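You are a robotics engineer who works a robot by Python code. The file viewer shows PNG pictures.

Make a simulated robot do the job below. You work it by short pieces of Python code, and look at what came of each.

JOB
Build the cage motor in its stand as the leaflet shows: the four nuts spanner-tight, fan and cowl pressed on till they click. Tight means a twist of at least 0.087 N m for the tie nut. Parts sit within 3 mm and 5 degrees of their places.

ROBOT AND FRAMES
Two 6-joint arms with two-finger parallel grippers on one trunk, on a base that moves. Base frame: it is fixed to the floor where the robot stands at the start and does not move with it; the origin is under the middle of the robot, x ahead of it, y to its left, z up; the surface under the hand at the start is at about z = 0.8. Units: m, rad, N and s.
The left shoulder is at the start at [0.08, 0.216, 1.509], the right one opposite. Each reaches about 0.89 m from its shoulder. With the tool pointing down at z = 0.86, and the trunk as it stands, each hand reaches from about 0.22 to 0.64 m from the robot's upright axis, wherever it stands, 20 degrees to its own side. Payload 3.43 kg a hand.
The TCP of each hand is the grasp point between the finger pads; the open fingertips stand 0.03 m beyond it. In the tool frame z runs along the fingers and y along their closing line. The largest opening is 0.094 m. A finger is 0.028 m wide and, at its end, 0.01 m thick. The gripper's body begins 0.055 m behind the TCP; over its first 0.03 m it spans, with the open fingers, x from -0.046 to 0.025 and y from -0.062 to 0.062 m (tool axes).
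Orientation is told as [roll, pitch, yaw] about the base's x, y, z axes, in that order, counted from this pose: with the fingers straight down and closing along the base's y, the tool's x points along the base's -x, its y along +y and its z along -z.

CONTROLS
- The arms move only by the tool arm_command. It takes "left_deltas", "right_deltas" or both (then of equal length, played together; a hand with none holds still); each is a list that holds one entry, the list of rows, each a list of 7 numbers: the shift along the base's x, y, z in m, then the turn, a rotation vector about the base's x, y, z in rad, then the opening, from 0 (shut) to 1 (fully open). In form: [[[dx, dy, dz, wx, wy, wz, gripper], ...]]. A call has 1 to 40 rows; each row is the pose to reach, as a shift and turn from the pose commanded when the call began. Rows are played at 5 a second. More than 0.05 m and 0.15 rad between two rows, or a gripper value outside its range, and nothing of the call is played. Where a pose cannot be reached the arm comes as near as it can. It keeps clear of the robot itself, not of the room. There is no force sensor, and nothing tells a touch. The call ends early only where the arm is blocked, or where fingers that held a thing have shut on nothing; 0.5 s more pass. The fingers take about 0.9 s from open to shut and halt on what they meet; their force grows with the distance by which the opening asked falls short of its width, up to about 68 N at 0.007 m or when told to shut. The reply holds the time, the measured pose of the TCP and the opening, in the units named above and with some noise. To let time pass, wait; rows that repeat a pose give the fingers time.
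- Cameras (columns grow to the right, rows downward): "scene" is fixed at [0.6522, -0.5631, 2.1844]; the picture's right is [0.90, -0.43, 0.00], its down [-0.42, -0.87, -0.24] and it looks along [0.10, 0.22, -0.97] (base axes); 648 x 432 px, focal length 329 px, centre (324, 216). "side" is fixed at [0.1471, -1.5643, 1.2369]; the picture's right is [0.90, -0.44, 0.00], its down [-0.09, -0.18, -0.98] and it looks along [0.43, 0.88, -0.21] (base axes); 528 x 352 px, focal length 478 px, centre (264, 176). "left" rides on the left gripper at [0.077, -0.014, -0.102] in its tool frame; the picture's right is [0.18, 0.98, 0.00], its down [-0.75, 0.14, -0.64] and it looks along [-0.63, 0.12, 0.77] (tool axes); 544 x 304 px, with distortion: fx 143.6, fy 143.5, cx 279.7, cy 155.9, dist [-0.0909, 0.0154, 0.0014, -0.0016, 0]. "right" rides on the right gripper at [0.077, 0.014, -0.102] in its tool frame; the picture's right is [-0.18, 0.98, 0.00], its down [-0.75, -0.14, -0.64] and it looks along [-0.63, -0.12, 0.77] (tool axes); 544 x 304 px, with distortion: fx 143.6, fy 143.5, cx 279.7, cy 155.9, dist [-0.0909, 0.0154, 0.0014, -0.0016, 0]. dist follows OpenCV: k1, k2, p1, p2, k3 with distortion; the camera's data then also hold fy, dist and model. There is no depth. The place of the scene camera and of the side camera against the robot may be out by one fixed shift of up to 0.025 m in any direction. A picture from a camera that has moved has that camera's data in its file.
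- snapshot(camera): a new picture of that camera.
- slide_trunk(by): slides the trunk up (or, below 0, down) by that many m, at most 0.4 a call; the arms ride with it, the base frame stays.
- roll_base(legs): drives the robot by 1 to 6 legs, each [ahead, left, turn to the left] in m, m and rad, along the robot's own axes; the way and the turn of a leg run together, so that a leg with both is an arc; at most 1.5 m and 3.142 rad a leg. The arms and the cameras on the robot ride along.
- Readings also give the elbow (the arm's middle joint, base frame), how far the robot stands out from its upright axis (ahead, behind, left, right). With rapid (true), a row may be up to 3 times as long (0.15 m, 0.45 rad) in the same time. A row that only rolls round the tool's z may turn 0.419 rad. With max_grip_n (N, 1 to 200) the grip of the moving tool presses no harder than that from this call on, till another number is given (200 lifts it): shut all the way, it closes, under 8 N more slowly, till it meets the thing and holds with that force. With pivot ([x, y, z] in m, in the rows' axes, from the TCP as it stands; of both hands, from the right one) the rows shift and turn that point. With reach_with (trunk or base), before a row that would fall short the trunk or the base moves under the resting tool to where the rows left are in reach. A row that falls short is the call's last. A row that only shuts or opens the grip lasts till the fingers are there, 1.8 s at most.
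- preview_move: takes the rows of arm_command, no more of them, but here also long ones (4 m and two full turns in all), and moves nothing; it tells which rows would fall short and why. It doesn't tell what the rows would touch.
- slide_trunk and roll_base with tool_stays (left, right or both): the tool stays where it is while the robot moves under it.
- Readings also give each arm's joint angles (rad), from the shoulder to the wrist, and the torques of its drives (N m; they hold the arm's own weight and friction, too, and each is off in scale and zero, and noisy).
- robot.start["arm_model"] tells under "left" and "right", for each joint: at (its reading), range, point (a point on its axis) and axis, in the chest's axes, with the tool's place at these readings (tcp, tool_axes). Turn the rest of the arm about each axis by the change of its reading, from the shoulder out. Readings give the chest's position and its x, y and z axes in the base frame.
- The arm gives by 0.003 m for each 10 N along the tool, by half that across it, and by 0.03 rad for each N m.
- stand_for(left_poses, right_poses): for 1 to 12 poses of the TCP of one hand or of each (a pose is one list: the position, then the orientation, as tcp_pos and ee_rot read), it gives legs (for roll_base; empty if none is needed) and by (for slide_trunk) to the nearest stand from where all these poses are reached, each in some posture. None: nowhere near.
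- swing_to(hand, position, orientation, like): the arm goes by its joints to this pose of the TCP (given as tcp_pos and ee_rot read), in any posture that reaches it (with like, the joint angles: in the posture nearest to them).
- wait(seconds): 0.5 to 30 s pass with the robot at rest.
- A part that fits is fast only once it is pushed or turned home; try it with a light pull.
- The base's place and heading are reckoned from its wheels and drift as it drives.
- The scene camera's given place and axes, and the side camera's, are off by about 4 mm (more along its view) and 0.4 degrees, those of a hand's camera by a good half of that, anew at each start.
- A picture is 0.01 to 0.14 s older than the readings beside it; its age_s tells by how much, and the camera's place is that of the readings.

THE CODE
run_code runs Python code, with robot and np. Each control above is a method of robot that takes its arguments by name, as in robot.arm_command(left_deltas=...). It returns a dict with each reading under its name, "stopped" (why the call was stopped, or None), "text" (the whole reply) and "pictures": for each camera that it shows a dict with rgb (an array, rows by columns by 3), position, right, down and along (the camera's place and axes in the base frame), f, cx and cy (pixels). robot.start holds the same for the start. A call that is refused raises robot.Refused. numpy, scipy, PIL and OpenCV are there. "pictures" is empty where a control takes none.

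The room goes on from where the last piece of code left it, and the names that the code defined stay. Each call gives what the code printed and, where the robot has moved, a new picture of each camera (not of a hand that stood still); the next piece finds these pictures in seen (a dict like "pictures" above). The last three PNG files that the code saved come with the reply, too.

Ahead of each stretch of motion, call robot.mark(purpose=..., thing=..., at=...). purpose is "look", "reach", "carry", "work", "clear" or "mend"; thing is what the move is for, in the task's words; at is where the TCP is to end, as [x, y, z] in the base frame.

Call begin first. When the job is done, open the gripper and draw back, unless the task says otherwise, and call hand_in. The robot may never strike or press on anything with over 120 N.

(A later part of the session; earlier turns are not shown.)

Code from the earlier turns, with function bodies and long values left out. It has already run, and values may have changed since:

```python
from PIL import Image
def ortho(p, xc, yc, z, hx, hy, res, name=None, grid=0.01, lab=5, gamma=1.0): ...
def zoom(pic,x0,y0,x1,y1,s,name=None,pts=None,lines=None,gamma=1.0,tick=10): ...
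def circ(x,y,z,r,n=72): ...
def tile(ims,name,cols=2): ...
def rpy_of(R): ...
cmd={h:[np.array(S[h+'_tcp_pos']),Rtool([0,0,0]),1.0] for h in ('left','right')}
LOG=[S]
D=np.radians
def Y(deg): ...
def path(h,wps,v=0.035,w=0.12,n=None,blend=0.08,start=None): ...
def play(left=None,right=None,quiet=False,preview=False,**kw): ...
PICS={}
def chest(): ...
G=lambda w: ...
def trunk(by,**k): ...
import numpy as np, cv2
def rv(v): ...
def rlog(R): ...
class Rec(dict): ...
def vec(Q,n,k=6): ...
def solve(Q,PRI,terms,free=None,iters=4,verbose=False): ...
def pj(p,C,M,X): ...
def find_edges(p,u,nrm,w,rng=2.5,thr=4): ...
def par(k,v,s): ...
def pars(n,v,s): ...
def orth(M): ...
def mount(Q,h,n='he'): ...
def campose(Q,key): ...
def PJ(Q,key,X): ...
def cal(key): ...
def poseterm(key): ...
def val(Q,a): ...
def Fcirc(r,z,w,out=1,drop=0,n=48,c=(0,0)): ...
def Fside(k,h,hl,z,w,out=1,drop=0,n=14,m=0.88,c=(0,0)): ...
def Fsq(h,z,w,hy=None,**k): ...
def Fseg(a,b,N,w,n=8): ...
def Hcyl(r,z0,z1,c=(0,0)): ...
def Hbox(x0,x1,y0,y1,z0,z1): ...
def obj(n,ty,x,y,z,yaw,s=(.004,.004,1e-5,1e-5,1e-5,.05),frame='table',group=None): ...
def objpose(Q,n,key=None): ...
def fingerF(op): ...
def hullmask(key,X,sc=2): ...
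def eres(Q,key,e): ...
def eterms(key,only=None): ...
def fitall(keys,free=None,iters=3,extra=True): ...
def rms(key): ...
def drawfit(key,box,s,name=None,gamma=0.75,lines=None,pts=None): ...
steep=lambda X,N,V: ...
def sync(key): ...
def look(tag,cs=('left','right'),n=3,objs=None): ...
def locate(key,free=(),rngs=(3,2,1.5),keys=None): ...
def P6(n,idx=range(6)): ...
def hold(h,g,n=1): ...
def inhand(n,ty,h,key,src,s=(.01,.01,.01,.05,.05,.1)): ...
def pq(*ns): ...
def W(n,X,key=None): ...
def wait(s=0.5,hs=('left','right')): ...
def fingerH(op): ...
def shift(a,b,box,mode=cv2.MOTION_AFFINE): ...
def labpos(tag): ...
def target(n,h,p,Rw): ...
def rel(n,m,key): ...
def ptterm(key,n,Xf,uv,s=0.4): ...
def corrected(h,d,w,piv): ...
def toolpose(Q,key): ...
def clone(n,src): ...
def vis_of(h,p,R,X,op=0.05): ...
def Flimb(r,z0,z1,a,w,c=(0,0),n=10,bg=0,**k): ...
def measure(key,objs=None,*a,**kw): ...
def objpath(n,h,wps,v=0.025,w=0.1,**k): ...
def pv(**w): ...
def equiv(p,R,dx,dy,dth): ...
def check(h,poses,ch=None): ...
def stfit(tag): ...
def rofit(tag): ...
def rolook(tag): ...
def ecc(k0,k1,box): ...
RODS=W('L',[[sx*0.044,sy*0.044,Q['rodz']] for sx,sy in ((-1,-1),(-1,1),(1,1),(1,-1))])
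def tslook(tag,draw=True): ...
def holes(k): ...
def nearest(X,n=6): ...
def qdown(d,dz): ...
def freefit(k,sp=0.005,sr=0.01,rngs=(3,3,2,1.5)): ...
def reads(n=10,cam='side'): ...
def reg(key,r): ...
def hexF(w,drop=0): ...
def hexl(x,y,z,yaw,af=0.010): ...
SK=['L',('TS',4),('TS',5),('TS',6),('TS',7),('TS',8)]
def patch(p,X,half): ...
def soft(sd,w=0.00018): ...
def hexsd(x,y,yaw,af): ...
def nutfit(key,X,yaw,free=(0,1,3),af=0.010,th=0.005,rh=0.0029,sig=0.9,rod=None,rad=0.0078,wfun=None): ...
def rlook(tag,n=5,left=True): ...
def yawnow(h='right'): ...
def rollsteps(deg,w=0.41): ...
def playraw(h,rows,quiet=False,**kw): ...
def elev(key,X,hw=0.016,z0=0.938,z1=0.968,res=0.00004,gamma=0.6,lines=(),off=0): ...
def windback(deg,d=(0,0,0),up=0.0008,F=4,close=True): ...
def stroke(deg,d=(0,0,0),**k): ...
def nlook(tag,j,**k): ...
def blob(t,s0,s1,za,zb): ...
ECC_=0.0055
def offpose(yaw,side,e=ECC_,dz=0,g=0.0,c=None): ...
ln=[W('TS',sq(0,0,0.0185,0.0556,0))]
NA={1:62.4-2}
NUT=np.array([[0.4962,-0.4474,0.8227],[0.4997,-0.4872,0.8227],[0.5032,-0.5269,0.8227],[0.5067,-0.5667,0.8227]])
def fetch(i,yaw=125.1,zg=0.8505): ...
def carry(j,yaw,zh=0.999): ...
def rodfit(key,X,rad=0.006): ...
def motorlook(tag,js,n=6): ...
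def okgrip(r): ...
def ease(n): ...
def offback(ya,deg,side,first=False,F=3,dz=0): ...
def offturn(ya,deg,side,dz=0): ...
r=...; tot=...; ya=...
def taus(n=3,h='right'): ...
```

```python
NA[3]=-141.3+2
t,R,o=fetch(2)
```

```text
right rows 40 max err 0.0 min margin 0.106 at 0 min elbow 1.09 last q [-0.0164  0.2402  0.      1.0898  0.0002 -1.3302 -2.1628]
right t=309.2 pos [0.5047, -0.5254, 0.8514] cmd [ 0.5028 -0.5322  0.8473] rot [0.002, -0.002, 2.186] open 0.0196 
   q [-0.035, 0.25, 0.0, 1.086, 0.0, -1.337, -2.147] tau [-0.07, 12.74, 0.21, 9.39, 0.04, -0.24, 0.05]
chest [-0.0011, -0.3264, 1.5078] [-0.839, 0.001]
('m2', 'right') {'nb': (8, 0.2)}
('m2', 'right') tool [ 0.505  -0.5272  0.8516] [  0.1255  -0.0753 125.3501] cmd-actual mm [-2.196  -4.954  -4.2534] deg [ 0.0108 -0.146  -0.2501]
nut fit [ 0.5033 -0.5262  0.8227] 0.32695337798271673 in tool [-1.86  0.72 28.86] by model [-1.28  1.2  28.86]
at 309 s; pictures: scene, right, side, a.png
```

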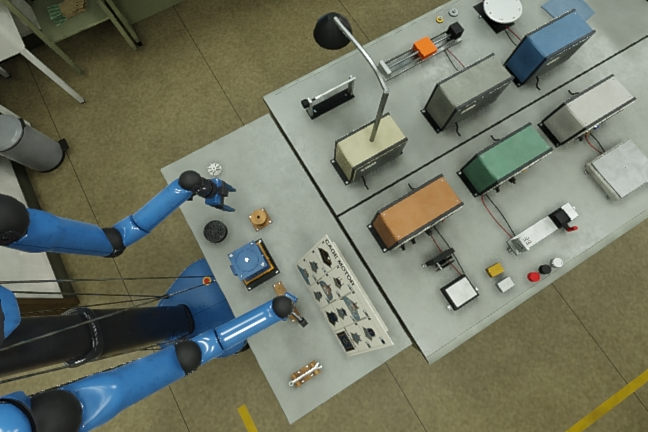

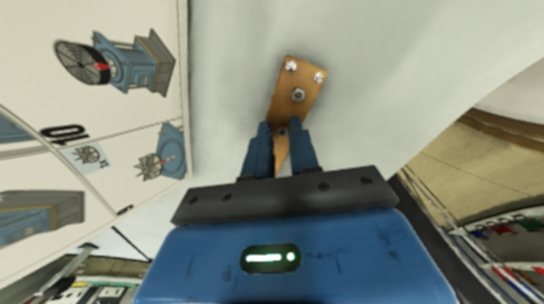

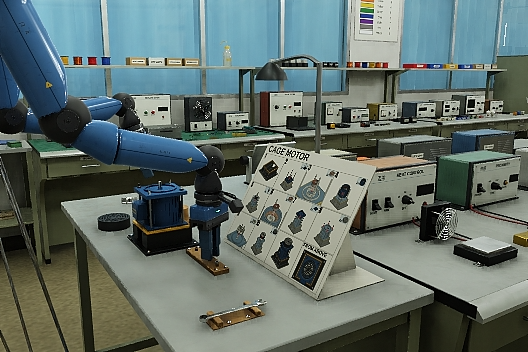

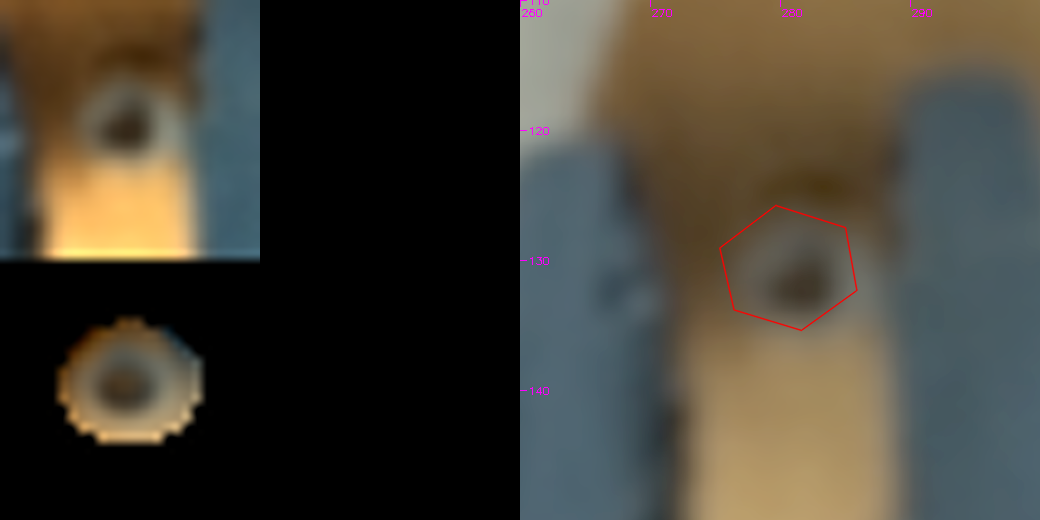

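```python
r=play(right=path('right',[(cmd['right'][0]+[-0.0013,0.0006,-0.0007],None,None)],v=0.001))
look('m2b',('right',),6); k=('m2b','right'); PICS[k]['skip']=SK; locate(k,rngs=(2.5,1.5)); t,R=sync(k)
o=nutfit(k,NUT[2],D(5.1),free=(0,1),af=0.0102,rh=0.0034,sig=1.0); e=R.T@(o['X']-t)*1000; print('in tool',e.round(2),'by model',(R.T@(NUT[2]-t)*1000).round(2))
im0=zoom(cal(k),260,110,300,150,13,gamma=0.6,lines=[hexl(*(t+R@[0,0,t[2]-0.8227]),D(5.1))])
def holes_now(): return W('TS',[[sx*0.044,sy*0.044,0.0185] for sx,sy in ((-1,-1),(-1,1),(1,1),(1,-1))])
def hoverpic(tag,j,t,R,extra=()):
    fl=[np.array([[-0.0136,s*0.0145,0.03],[0.0136,s*0.0145,0.03],[0.0136,s*0.005,0.03],[-0.0136,s*0.005,0.03],[-0.0136,s*0.0145,0.03]])@R.T+t for s in (1,-1)]
    tile([elev((tag,'left'),RODS[j],hw=0.022,z0=0.94,z1=0.98,res=0.00008,lines=fl+[circ(*RODS[j],0.003)]),zoom(cal((tag,'right')),260,110,300,150,13,gamma=0.6,lines=[circ(*RODS[j,:2],0.950,0.003),hexl(*(t+R@[0,0,0.0278]),rpy_of(R)[2])])]+list(extra),'b.png',3)
if abs(e[0]+0.3)<0.9:
    RODS[:,:2]=(RODS[:,:2]+holes_now()[:,:2])/2
    r=carry(2,200,zh=0.9975)
    t,R=motorlook('m11',(0,1,3)); print('tip-rod',(t+R@[0,0,0.0326]-RODS[2])*1000); hoverpic('m11',2,t,R,[im0])
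```

```text
right t=309.9 pos [0.5021, -0.5235, 0.8497] cmd [ 0.5015 -0.5316  0.8466] rot [0.002, -0.002, 2.186] open 0.0196 
   q [-0.038, 0.246, 0.0, 1.087, 0.0, -1.335, -2.145] tau [-0.55, 13.12, 0.45, 9.4, 0.12, -0.16, 0.03]
chest [-0.0011, -0.3265, 1.5078] [-0.839, 0.001]
('m2b', 'right') {'nb': (8, 0.22)}
('m2b', 'right') tool [ 0.5028 -0.5257  0.8495] [  0.1661  -0.0719 125.2913] cmd-actual mm [-1.3254 -5.8731 -2.9485] deg [ 0.037  -0.1772 -0.1914]
in tool [ 0.4  -0.7  26.85] by model [ 1.21  0.29 26.85]
right t=311.3 pos [0.5026, -0.5234, 0.85] cmd [ 0.5015 -0.5316  0.8466] rot [0.004, -0.002, 2.186] open 0.0089 
   q [-0.038, 0.248, 0.0, 1.084, 0.0, -1.335, -2.145] tau [-0.29, 13.16, 0.59, 9.32, 0.06, -0.11, 0.01]
chest [-0.0013, -0.3264, 1.5078] [-0.839, 0.001]
right rows 17 max err 0.0 min margin 0.1 at 15 min elbow 1.13 last q [-0.5891  0.3701  0.      1.3634  0.0003 -1.7337 -2.8973]
right t=315.2 pos [0.4838, -0.2606, 0.9952] cmd [ 0.4832 -0.2698  0.9935] rot [0.005, -0.002, -2.785] open 0.0089 
   q [-0.602, 0.394, 0.0, 1.335, -0.005, -1.733, -2.892] tau [-0.64, 16.96, 0.44, 9.75, 0.17, -0.02, 0.03]
chest [-0.0011, -0.3266, 1.5078] [-0.839, 0.001]
('m11', 'right') {'stand': (6, 1.04), 'standb': (26, 0.33), 'cowl': (48, 0.28), 'nb': (17, 0.18), 'rh': (21, 0.3), 'TS': (8, 0.34)}
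('m11', 'left') {'stand': (10, 0.4), 'standb': (30, 0.3), 'cowl': (10, 0.18), 'rh': (19, 0.32), 'TS': (31, 0.19), 'fing': (27, 0.12)}
('m11', 'right') tool [ 0.4847 -0.2647  0.9966] [   0.3711   -0.1666 -159.5562] cmd-actual mm [-1.4923 -5.0657 -3.0978] deg [ 0.4058 -0.0281 -0.4443]

 TS [ 0.4433 -0.3117  0.1303 -0.0047 -0.0003  0.0766] yaw 4.39 +- [0.0002 0.0004 0.0003 0.0046 0.0043 0.0023] 
holes-RODS [[-0.5, 0.8, -11.3], [-0.3, 0.8, -11.7], [-0.2, 0.4, -11.7], [-0.5, 0.4, -11.3]]
rod 0 [-5.54 -1.5 ] 0.39
rod 1 [-4.87 -0.39] 0.14
rod 3 [0.3  0.66] 0.46
tip-rod [ 0.6772 -0.0653  3.206 ]
at 315 s; pictures: scene, right, side, a.png, b.png
```

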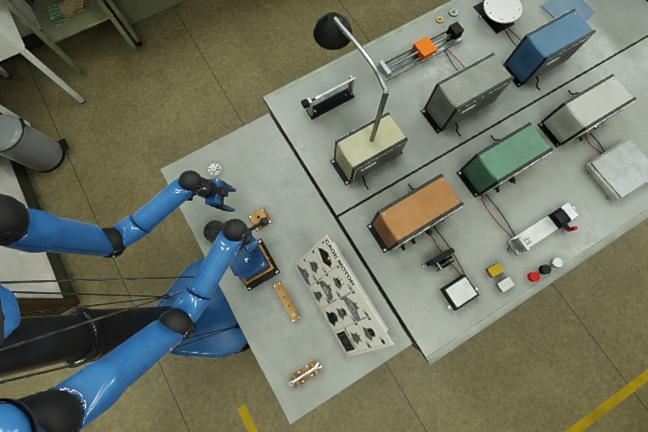

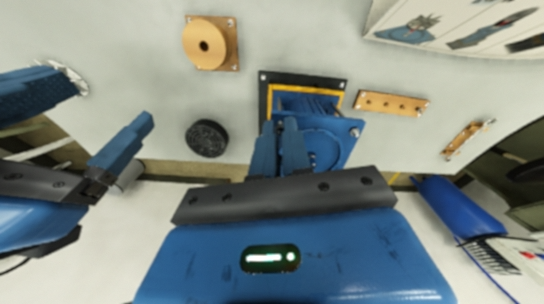

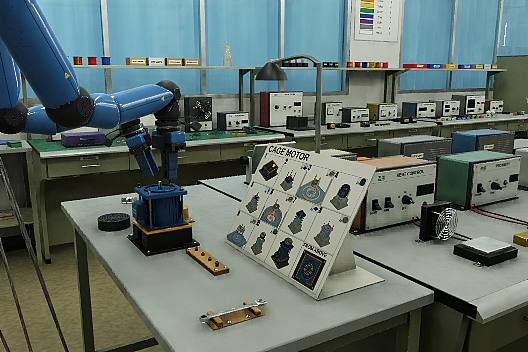

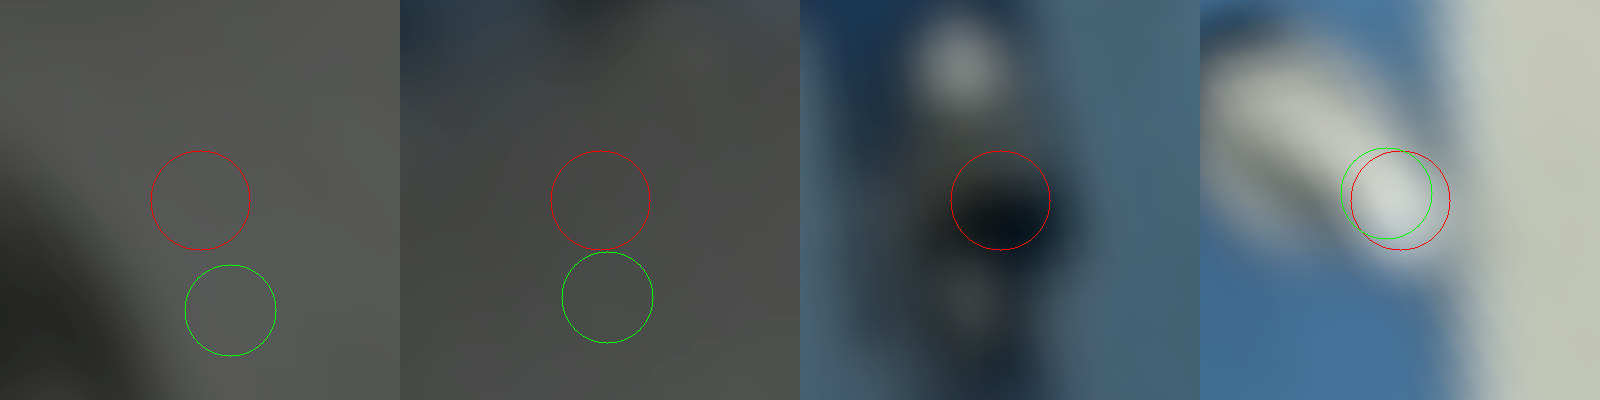

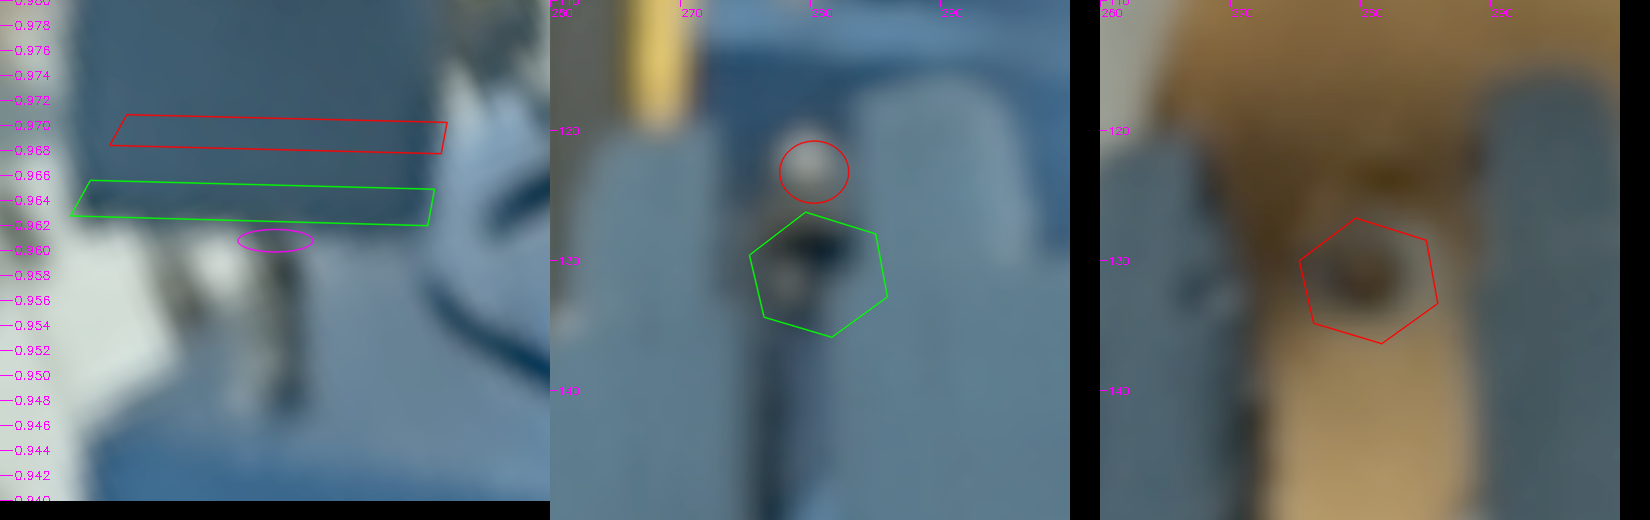

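```python
RODS[2,:2]+=[-0.0001,0.0004]
c0=cmd['right'][0].copy()
r=play(right=path('right',[(c0+[-0.0005,0.0003,-0.001],None,None),(c0+[-0.0005,0.0003,-0.0128],None,None)],v=0.003))
e=nlook('m12',2,left=False); print('nut top z',RODS[2,2]+e[2]/1000+0.0041)
zoom(cal(('m12','right')),260,110,300,150,15,'a.png',gamma=0.6)
```

```text
right t=316.6 pos [0.4852, -0.2601, 0.985] cmd [ 0.4827 -0.2695  0.9807] rot [0.005, -0.004, -2.785] open 0.0089 
   q [-0.604, 0.391, 0.0, 1.304, -0.003, -1.702, -2.89] tau [1.21, 17.37, 0.56, 9.79, -0.29, 0.41, -0.03]
chest [-0.001, -0.3256, 1.5081] [-0.839, 0.001]
('m12', 'right') {'stand': (6, 0.88), 'standb': (27, 0.22), 'cowl': (48, 0.26), 'nb': (18, 0.28), 'rh': (21, 0.45), 'S': (11, 0.79), 'TS': (7, 0.32)}
('m12', 'right') tool [ 0.4836 -0.2641  0.9853] [   0.329    -0.3695 -159.5412] cmd-actual mm [-0.9109 -5.3185 -4.5582] deg [ 0.4365 -0.233  -0.4598]
tip-rod mm [-0.41  0.08 -6.53] yaw 200.0
nut top z 0.9583593762922001
at 317 s; pictures: scene, right, side, a.png
```

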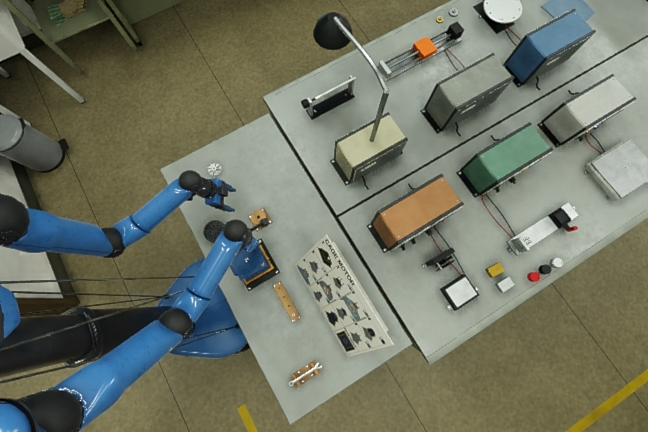

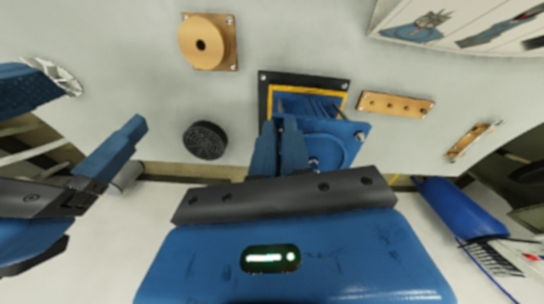

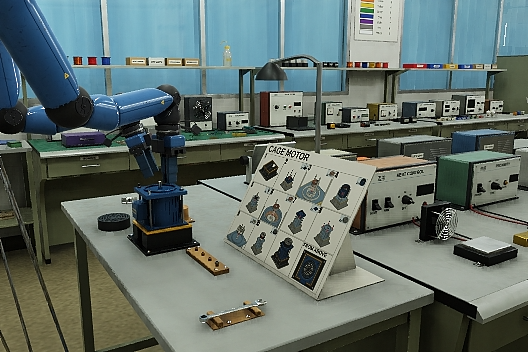

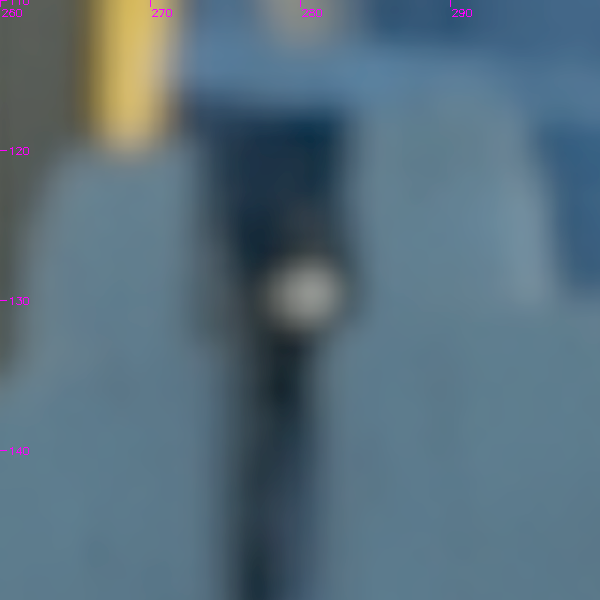

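```python
robot.mark(purpose='work',thing='tie nut',at=[float(RODS[2,0]),float(RODS[2,1]),0.984])
r=stroke(332,max_grip_n=6); nlook('m13',2,left=False); tot=332
for i,st in enumerate((300,260)):
    assert okgrip(r)
    r=windback(300,(0,0,0.0018 if i==0 else -0.0002),up=0.0008,F=4); nlook('m14%d'%i,2,left=False); assert okgrip(r)
    r=stroke(st); tot+=st; nlook('m15%d'%i,2,left=(i==1))
print(tot)
tile([zoom(cal((t_,'right')),260,110,300,150,12,gamma=0.6) for t_ in ('m13','m150','m151')]+[elev(('m151','left'),RODS[2],res=0.00007)],'a.png',4)
```

```text
right t=320.2 pos [0.4838, -0.2615, 0.9857] cmd [ 0.4827 -0.2695  0.9807] rot [0.0, -0.006, -2.299] open 0.0089 
   q [-0.602, 0.393, 0.0, 1.302, -0.002, -1.7, 2.904] tau [-0.96, 16.08, 0.41, 8.74, 0.52, 0.26, 0.04]
chest [-0.0024, -0.3267, 1.5075] [-0.839, 0.001]
('m13', 'right') {'standb': (30, 0.26), 'cowl': (48, 0.2), 'nb': (12, 0.14), 'rh': (16, 0.21), 'S': (18, 0.61), 'TS': (1, 0.09)}
('m13', 'right') tool [ 0.4838 -0.2646  0.9856] [   0.0758   -0.3495 -131.6278] cmd-actual mm [-1.0473 -4.8253 -4.8976] deg [ 0.311  -0.1765 -0.3724]
tip-rod mm [-0.25 -0.34 -6.19] yaw -132.0
right t=325.1 pos [0.4842, -0.2621, 0.986] cmd [ 0.4827 -0.2695  0.9825] rot [-0.002, -0.001, 2.938] open 0.0095 
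   q [-0.6, 0.389, 0.0, 1.309, 0.002, -1.7, -2.332] tau [-1.51, 15.1, 0.52, 9.77, 0.39, -0.3, -0.03]
chest [-0.0, -0.3263, 1.5076] [-0.839, 0.001]
('m140', 'right') {'stand': (7, 0.8), 'standb': (26, 0.32), 'cowl': (18, 0.43), 'nb': (14, 0.09), 'rh': (23, 0.45), 'S': (1, 1.52), 'TS': (14, 0.09)}
('m140', 'right') tool [ 0.4846 -0.2646  0.9857] [ -0.0354  -0.0559 168.3006] cmd-actual mm [-1.8777 -4.8805 -3.2466] deg [-0.0461 -0.0474 -0.3006]
tip-rod mm [ 0.65 -0.09 -6.05] yaw 168.0
right t=328.6 pos [0.4844, -0.2601, 0.9846] cmd [ 0.4827 -0.2695  0.9825] rot [0.0, 0.0, -2.302] open 0.0099 
   q [-0.602, 0.391, 0.0, 1.309, 0.0, -1.7, 2.906] tau [-1.43, 15.94, 0.34, 9.24, 0.37, -0.42, -0.01]
chest [0.0001, -0.326, 1.5076] [-0.839, 0.001]
('m150', 'right') {'standb': (30, 0.32), 'cowl': (48, 0.29), 'nb': (11, 0.16), 'rh': (16, 0.18), 'S': (20, 0.78), 'TS': (1, 0.39)}
('m150', 'right') tool [ 0.4848 -0.2633  0.9862] [   0.015     0.0264 -131.7088] cmd-actual mm [-2.0302 -6.1323 -3.6715] deg [-0.0096  0.0288 -0.2912]
tip-rod mm [ 0.85  1.14 -5.62] yaw -132.0
right t=333.6 pos [0.4836, -0.2609, 0.9846] cmd [ 0.4827 -0.2695  0.9823] rot [0.005, -0.001, 2.94] open 0.0096 
   q [-0.602, 0.393, 0.0, 1.304, -0.003, -1.7, -2.335] tau [-0.03, 16.03, 0.14, 9.25, 0.04, -0.15, 0.03]
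chest [-0.0007, -0.3267, 1.509] [-0.839, 0.001]
('m141', 'right') {'stand': (7, 0.66), 'standb': (26, 0.36), 'cowl': (17, 0.38), 'nb': (14, 0.1), 'rh': (22, 0.33), 'S': (2, 0.94), 'TS': (14, 0.19)}
('m141', 'right') tool [ 0.4847 -0.2643  0.9852] [  0.3825   0.0011 168.5151] cmd-actual mm [-1.9968 -5.1372 -2.9069] deg [ 0.3747 -0.0768 -0.5151]
tip-rod mm [ 0.76 -0.07 -6.59] yaw 168.0
right t=336.6 pos [0.484, -0.2599, 0.9853] cmd [ 0.4827 -0.2695  0.9823] rot [-0.002, 0.001, -1.6] open 0.0097 
   q [-0.602, 0.389, 0.0, 1.307, 0.002, -1.698, 2.208] tau [0.56, 16.5, 0.81, 10.32, 0.01, 0.15, -0.01]
chest [-0.0005, -0.3267, 1.509] [-0.839, 0.001]
('m151', 'right') {'stand': (1, 0.06), 'standb': (26, 0.22), 'cowl': (26, 0.12), 'rh': (14, 0.2), 'S': (10, 0.81), 'TS': (9, 0.31)}
('m151', 'left') {'stand': (10, 0.32), 'standb': (30, 0.29), 'cowl': (10, 0.15), 'rh': (19, 0.3), 'S': (22, 0.36), 'TS': (26, 0.31), 'fing': (27, 0.12)}
('m151', 'right') tool [ 0.4838 -0.2633  0.9853] [ -0.074    0.0068 -91.6563] cmd-actual mm [-1.122  -6.172  -3.0142] deg [-0.0092 -0.0738 -0.3437]
tip-rod mm [-0.12  1.18 -6.48] yaw -92.0
892
at 337 s; pictures: scene, right, side, a.png
```

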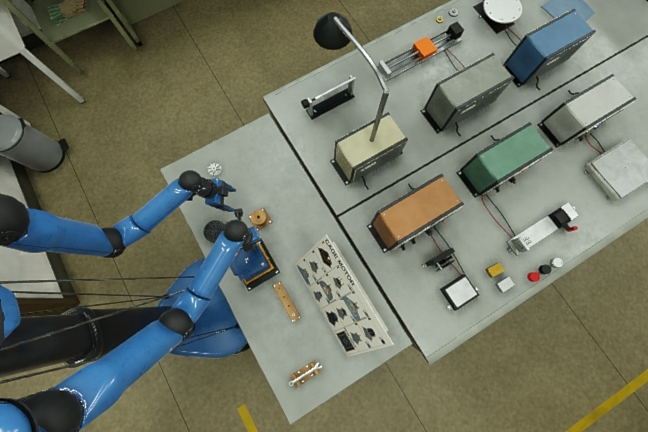

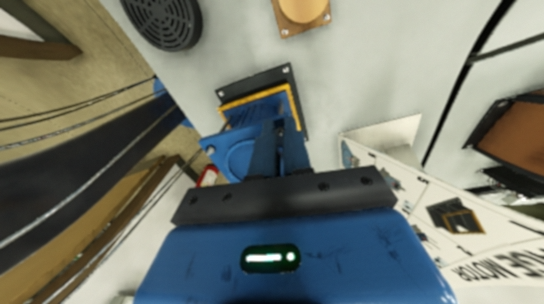

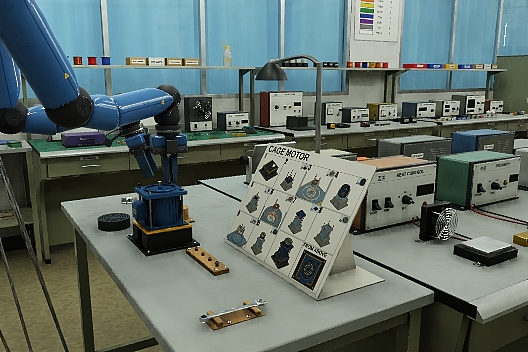

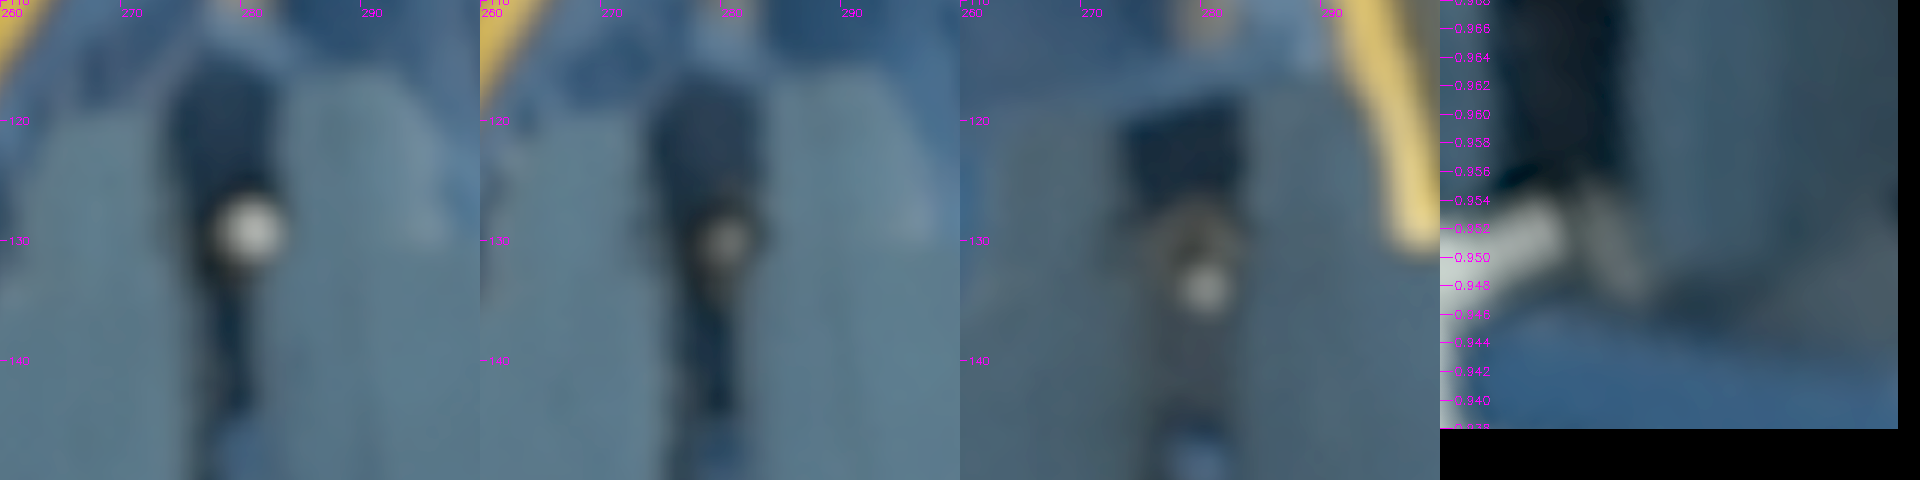

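```python
r=windback(209,(0,0,0.0008),up=0,close=False); nlook('m16',2,n=10)
x,y=RODS[2,:2]
tile([elev(('m16','left'),RODS[2]),elev(('m16','left'),RODS[2],lines=[circ(x,y,0.9612,0.0023),hexl(x,y,0.9559,D(-92)),hexl(x,y,0.9509,D(-92))]),ortho(cal(('m16','right')),x,y,0.9559,0.012,0.012,0.00004,grid=0,gamma=0.7)],'a.png',2)
```

```text
right t=340.1 pos [0.4838, -0.2607, 0.9863] cmd [ 0.4827 -0.2695  0.9831] rot [0.001, 0.001, 2.05] open 0.016 
   q [-0.602, 0.391, 0.0, 1.309, 0.0, -1.703, -1.443] tau [-0.04, 16.87, 0.55, 9.72, 0.1, -0.07, 0.02]
chest [-0.0006, -0.3267, 1.509] [-0.839, 0.001]
('m16', 'right') {'stand': (15, 0.19), 'standb': (16, 0.34), 'cowl': (8, 0.46), 'rh': (12, 0.3), 'TS': (33, 0.46)}
('m16', 'left') {'stand': (10, 0.36), 'standb': (30, 0.29), 'cowl': (10, 0.17), 'rh': (19, 0.35), 'S': (24, 0.36), 'TS': (26, 0.35), 'fing': (27, 0.12)}
('m16', 'right') tool [ 0.4837 -0.2637  0.9862] [  0.1653   0.0157 117.5228] cmd-actual mm [-0.9576 -5.7292 -3.0661] deg [ 0.0897 -0.1398 -0.5228]
tip-rod mm [-0.32  0.68 -5.63] yaw 117.0
at 340 s; pictures: scene, right, side, a.png
```

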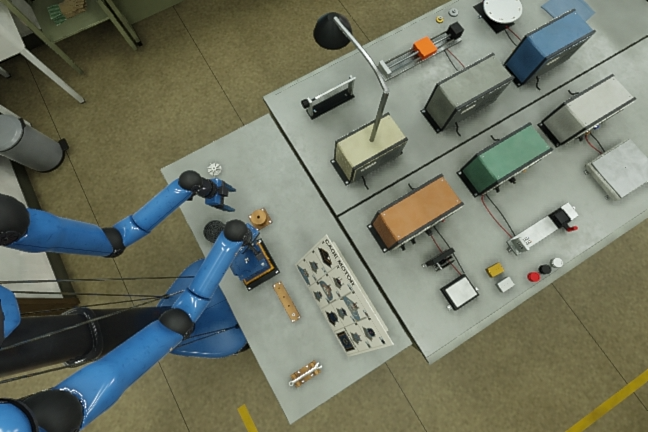

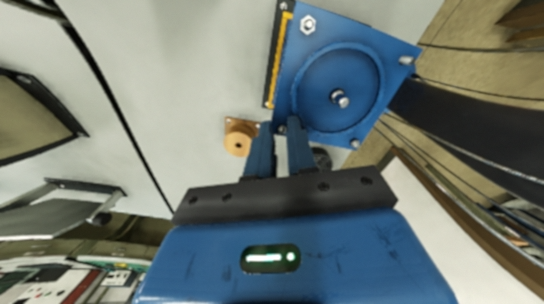

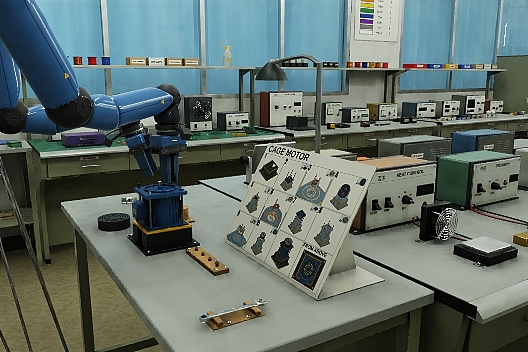

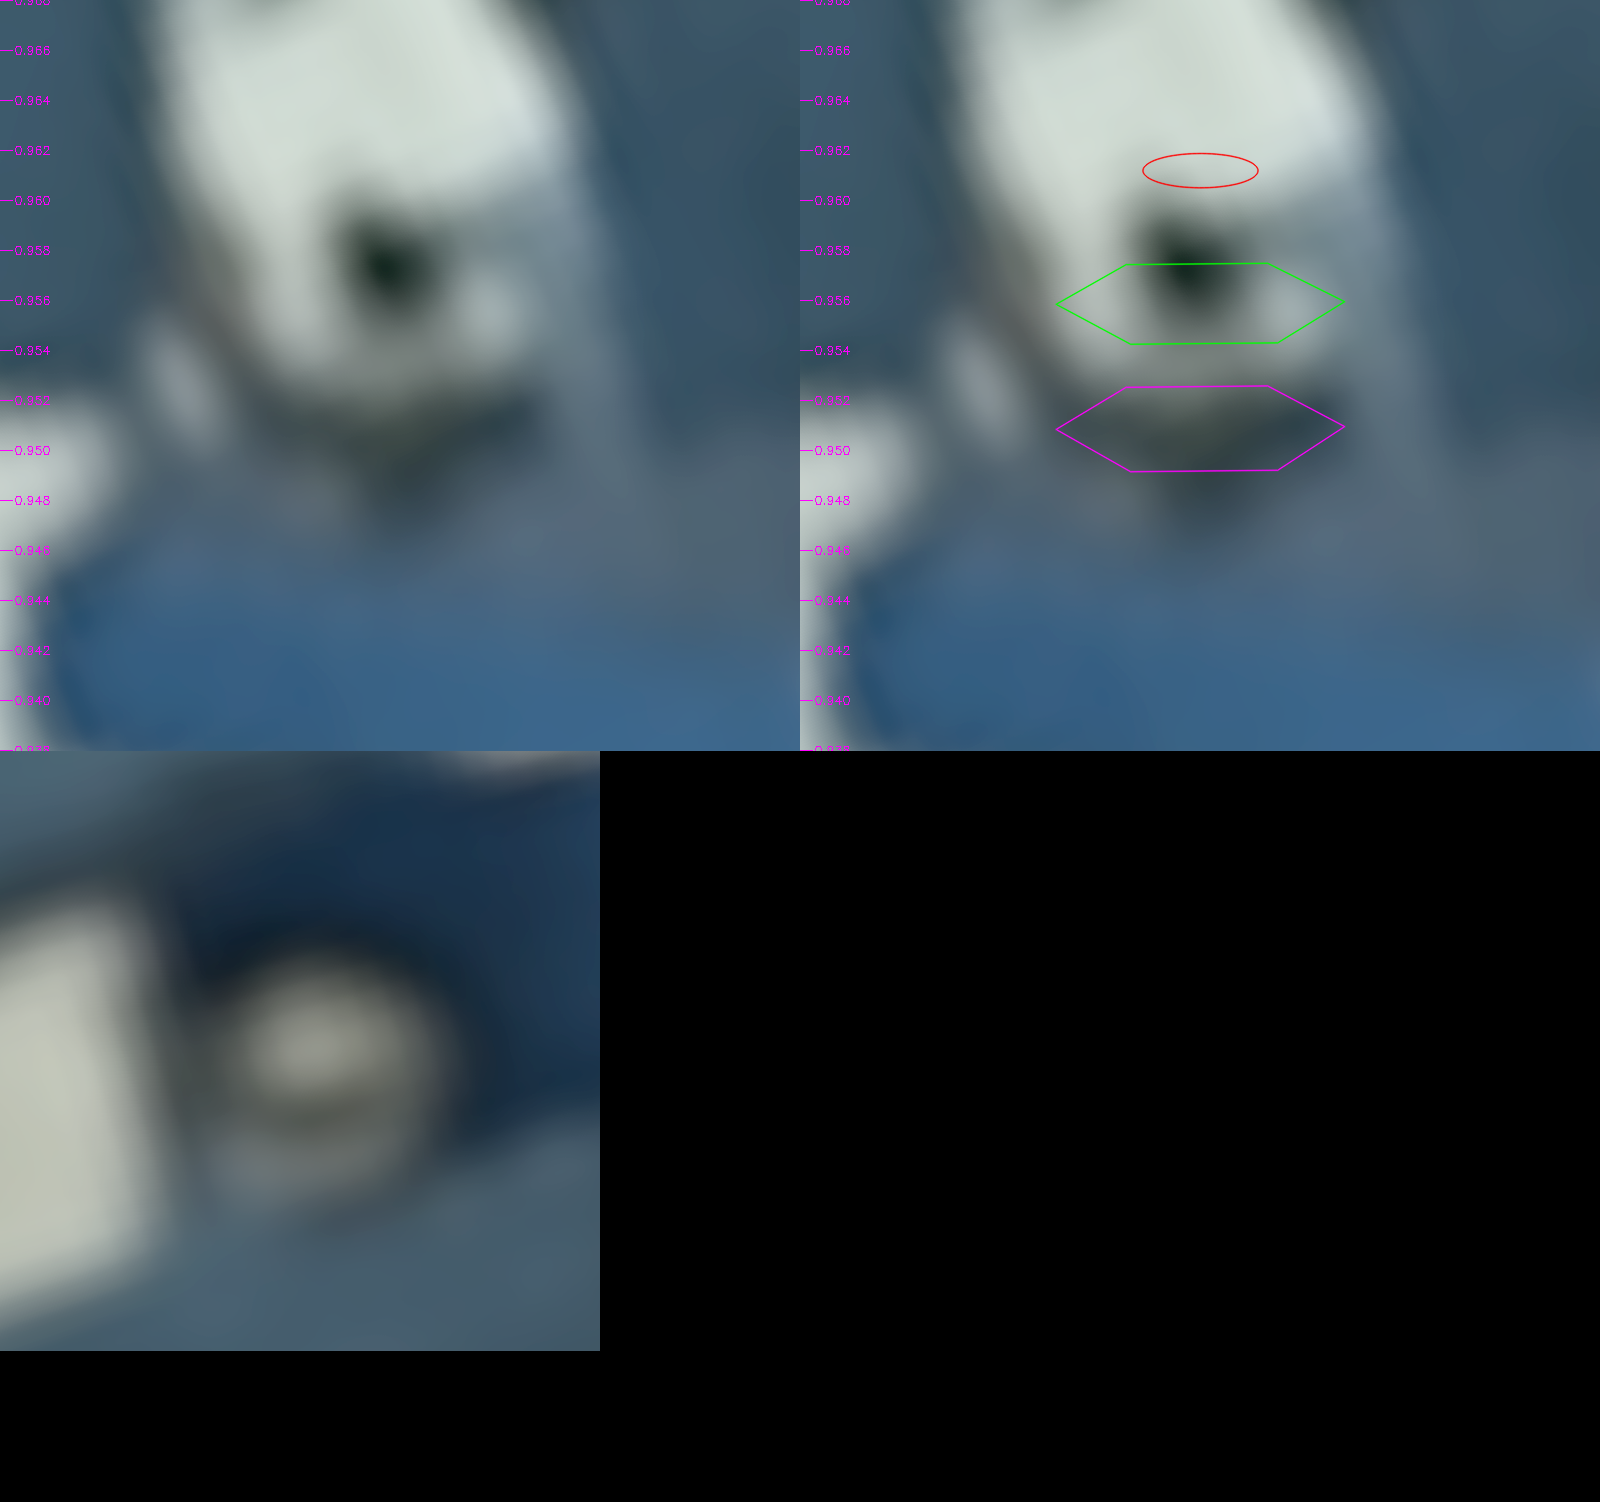

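```python
o=nutfit(('m16','right'),np.r_[RODS[3,:2],0.954],D(NA[3]),rod=0.9612,free=(0,1,3,4,6)); print('nut3',o['v'].round(2),np.degrees(o['yaw']),NA[3],o['rms'])
def offstart(y0,y1,side):
    g=G(0.0155); c0=cmd['right'][0].copy(); n=int(np.ceil(abs(D(y1-y0))/0.146))+1; ps=[]
    for s in ease(n):
        p,R,_=offpose(y0+(y1-y0)*s,side,e=ECC_*s); ps.append((np.r_[p[:2],c0[2]],R,g))
    ps+=[offpose(y1,side,g=g,dz=0.0015),offpose(y1,side,g=g),offpose(y1,side)]; assert check('right',ps); return play(right=ps,max_grip_n=3)
CC=np.array([0.4828,-0.2697,0.9786])
r=offstart(117,148,1); nlook('m17',2,left=False); assert okgrip(r)
r=offturn(148,200,1); tot+=200; nlook('m18',2,left=False); assert okgrip(r)
r=offback(-52,180,1); assert okgrip(r)
r=offturn(128,180,1); tot+=180; nlook('m19',2,left=False); assert okgrip(r)
r=offback(-52,180,1,F=2,dz=-0.0004); assert okgrip(r); ya=128
for st in (135,45):
    r=offturn(ya,st,1,dz=-0.0004-(128-ya)/360000); ya-=st; tot+=st; print('total',tot,'yaw',ya)
    if r['right_opening']>0.0104: break
t,R=motorlook('m20',())
zoom(cal(('m20','left')),0,85,180,175,8,'a.png',gamma=0.8,lines=ln); Image.fromarray(o['vis']).save('b.png')
```

```text
nut3 [ 490.54 -351.78  954.    -23.18   10.45    2.9     0.92    5.  ] -132.80831706138264 -139.3 0.26318052440613
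right rows 8 max err 0.0 min margin 0.305 at 4 min elbow 1.33 last q [-0.6001  0.3613  0.      1.3263  0.0003 -1.6878 -1.9787]
right t=342.6 pos [0.4787, -0.2592, 0.9817] cmd [ 0.4781 -0.2668  0.9786] rot [0.007, 0.0, 2.592] open 0.0097 
   q [-0.613, 0.386, 0.0, 1.302, -0.002, -1.693, -1.976] tau [-0.46, 17.1, 0.39, 9.54, 0.22, 0.04, 0.01]
chest [-0.0013, -0.3265, 1.5083] [-0.839, 0.001]
('m17', 'right') {'stand': (6, 0.35), 'standb': (24, 0.25), 'nb': (1, 0.34), 'rh': (22, 0.14), 'S': (2, 1.22), 'TS': (24, 0.19)}
('m17', 'right') tool [ 0.4796 -0.2615  0.9813] [  0.3866   0.0271 148.6146] cmd-actual mm [-1.4606 -5.237  -2.6783] deg [ 0.3432 -0.18   -0.6145]
tip-rod mm [ -4.42   2.72 -10.51] yaw 148.0
right rows 25 max err 0.0 min margin 0.318 at 0 min elbow 1.29 last q [-0.5783  0.3693  0.      1.3146  0.0003 -1.6842  1.4902]
right t=348.1 pos [0.4871, -0.2654, 0.9809] cmd [ 0.4862 -0.274   0.978 ] rot [0.004, -0.004, -0.906] open 0.01 
   q [-0.592, 0.387, 0.0, 1.299, -0.003, -1.681, 1.501] tau [0.29, 16.7, 0.57, 9.35, 0.25, -0.18, -0.04]
chest [-0.0011, -0.3262, 1.5083] [-0.839, 0.001]
('m18', 'right') {'stand': (4, 0.16), 'standb': (18, 0.13), 'rh': (16, 0.28), 'S': (4, 1.36), 'TS': (23, 0.34)}
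('m18', 'right') tool [ 0.4869 -0.2687  0.9816] [  0.2096  -0.1621 -51.8643] cmd-actual mm [-0.7505 -5.3026 -3.5671] deg [-0.0016  0.2649 -0.136 ]
tip-rod mm [  3.16  -4.28 -10.18] yaw -52.0
right rows 25 max err 0.0 min margin 0.32 at 23 min elbow 1.29 last q [-0.601   0.367   0.      1.3198  0.0003 -1.6871 -1.6287]
right t=354.4 pos [0.4807, -0.2568, 0.9815] cmd [ 0.4794 -0.2654  0.9786] rot [0.003, -0.005, 2.238] open 0.01 
   q [-0.611, 0.389, 0.0, 1.297, 0.005, -1.686, -1.621] tau [-0.31, 15.71, 0.63, 9.86, 0.04, -0.12, 0.02]
chest [-0.0011, -0.3263, 1.5083] [-0.839, 0.001]
right rows 23 max err 0.0 min margin 0.321 at 0 min elbow 1.29 last q [-0.5783  0.3693  0.      1.3148  0.0003 -1.6843  1.4902]
right t=359.3 pos [0.4876, -0.2647, 0.9808] cmd [ 0.4862 -0.274   0.9781] rot [-0.002, -0.001, -0.901] open 0.01 
   q [-0.59, 0.391, 0.0, 1.292, 0.0, -1.686, 1.496] tau [0.26, 18.01, 0.32, 11.34, 0.0, 0.15, 0.0]
chest [-0.0008, -0.3262, 1.5083] [-0.839, 0.001]
('m19', 'right') {'stand': (6, 0.16), 'standb': (18, 0.13), 'rh': (16, 0.3), 'S': (4, 1.61), 'TS': (23, 0.38)}
('m19', 'right') tool [ 0.487  -0.2684  0.9814] [ -0.1595  -0.0815 -51.5171] cmd-actual mm [-0.7776 -5.6099 -3.3142] deg [ 0.1627 -0.0748 -0.4828]
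tip-rod mm [  3.    -4.06 -10.38] yaw -52.0
right rows 25 max err 0.0 min margin 0.321 at 23 min elbow 1.29 last q [-0.601   0.367   0.      1.3186  0.0003 -1.6858 -1.6287]
right t=365.8 pos [0.48, -0.258, 0.9803] cmd [ 0.4794 -0.2654  0.9782] rot [0.004, -0.006, 2.246] open 0.0098 
   q [-0.609, 0.391, 0.0, 1.297, 0.005, -1.689, -1.63] tau [-0.24, 16.02, 0.12, 10.17, 0.15, 0.02, 0.01]
chest [-0.0009, -0.3261, 1.5083] [-0.839, 0.001]
right rows 18 max err 0.0 min margin 0.322 at 0 min elbow 1.29 last q [-0.5822  0.381   0.      1.2962  0.0003 -1.6774  0.7087]
right t=369.7 pos [0.4898, -0.2627, 0.9815] cmd [ 0.4883 -0.2704  0.9778] rot [0.0, -0.005, -0.12] open 0.0098 
   q [-0.595, 0.4, 0.0, 1.279, -0.002, -1.676, 0.717] tau [-0.57, 17.1, 0.32, 9.77, 0.22, 0.02, 0.04]
chest [-0.0009, -0.3264, 1.5083] [-0.839, 0.001]
total 1407 yaw -7
right rows 7 max err 0.0 min margin 0.324 at 6 min elbow 1.3 last q [-0.5783  0.3693  0.      1.3136  0.0003 -1.6831  1.4902]
right t=371.5 pos [0.4881, -0.2652, 0.9804] cmd [ 0.4862 -0.274   0.9777] rot [-0.003, -0.002, -0.904] open 0.0102 
   q [-0.59, 0.393, 0.0, 1.29, -0.002, -1.686, 1.499] tau [-0.49, 17.19, 0.57, 9.44, 0.18, 0.09, 0.05]
chest [-0.001, -0.3262, 1.5083] [-0.839, 0.001]
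total 1452 yaw -52
('m20', 'right') {'stand': (6, 0.05), 'standb': (18, 0.21), 'rh': (16, 0.19), 'TS': (23, 0.29)}
('m20', 'left') {'stand': (10, 0.21), 'standb': (30, 0.32), 'cowl': (10, 0.15), 'rh': (19, 0.25), 'TS': (26, 0.22), 'fing': (27, 0.13)}
('m20', 'right') tool [ 0.487  -0.2684  0.9813] [ -0.2544  -0.1296 -51.7104] cmd-actual mm [-0.8348 -5.6785 -3.6113] deg [ 0.2591 -0.12   -0.2893]

 TS [ 0.4433 -0.3113  0.1305  0.0008 -0.0002  0.0749] yaw 4.29 +- [0.0001 0.0006 0.0003 0.0046 0.0043 0.0022] 
holes-RODS [[-0.6, 1.2, -11.4], [-0.2, 1.2, -11.3], [-0.1, 0.3, -11.3], [-0.6, 0.7, -11.4]]
at 371 s; pictures: scene, right, side, a.png, b.png
```

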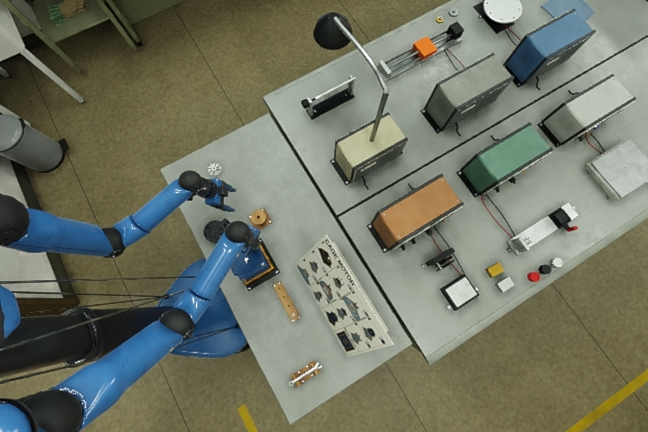

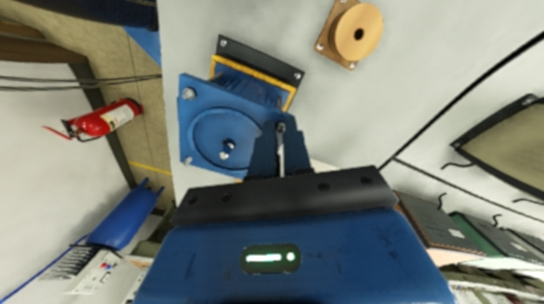

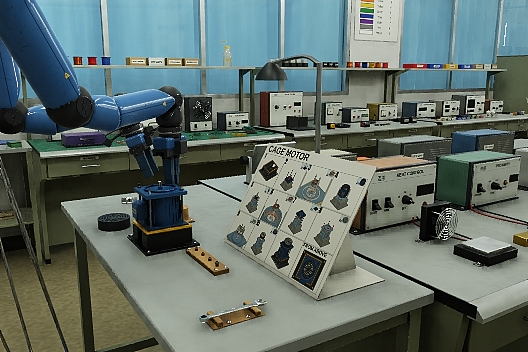

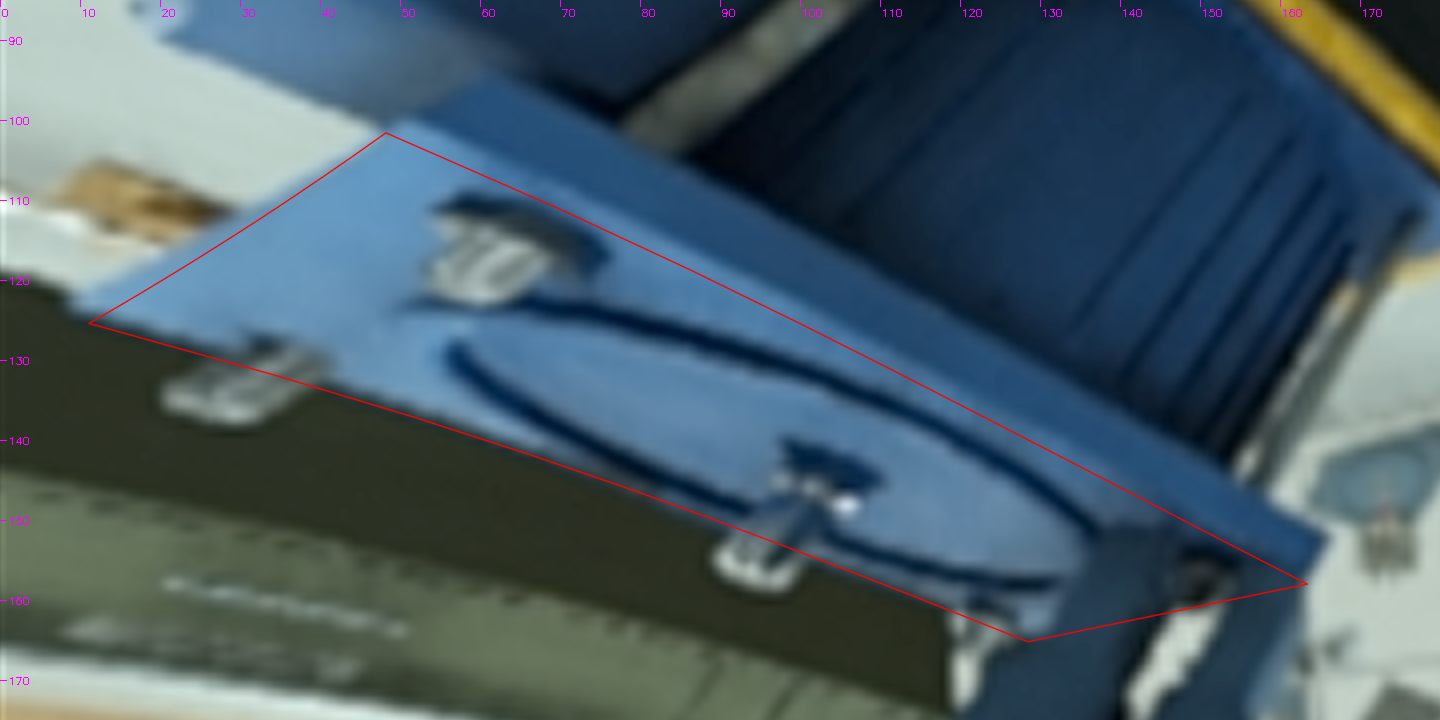

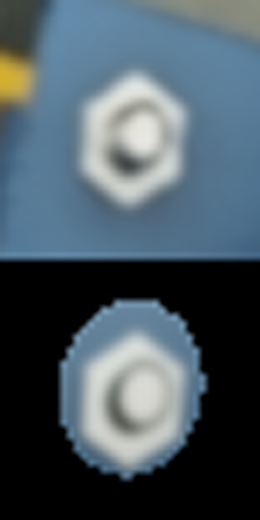

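```python
NA[3]=-132.8; NA[2]=-51.7+4
t,R,o=fetch(3,yaw=65.1)
```

```text
right rows 21 max err 0.0 min margin 0.159 at 9 min elbow 1.06 last q [ 0.0773  0.2574  0.      1.0606  0.0001 -1.3183 -1.2093]
right t=376.5 pos [0.5081, -0.563, 0.8488] cmd [ 0.5063 -0.572   0.8473] rot [0.005, 0.002, 1.14] open 0.0195 
   q [0.056, 0.264, 0.0, 1.065, 0.0, -1.332, -1.192] tau [-0.84, 12.84, 0.68, 9.43, 0.01, -0.26, 0.04]
chest [-0.0005, -0.3254, 1.5068] [-0.839, 0.001]
('m3', 'right') {'stand': (3, 0.26), 'standb': (8, 0.19), 'cowl': (7, 0.3), 'nb': (2, 0.41)}
('m3', 'right') tool [ 0.5073 -0.5668  0.8499] [ 0.28    0.1413 65.4225] cmd-actual mm [-1.0137 -5.2391 -2.5932] deg [ 0.0112 -0.3134 -0.3222]
nut fit [ 0.5073 -0.567   0.8227] 0.23559806446724646 in tool [ 0.12 -0.22 27.19] by model [ 0.13  0.45 27.2 ]
at 377 s; pictures: scene, right, side, a.png
```

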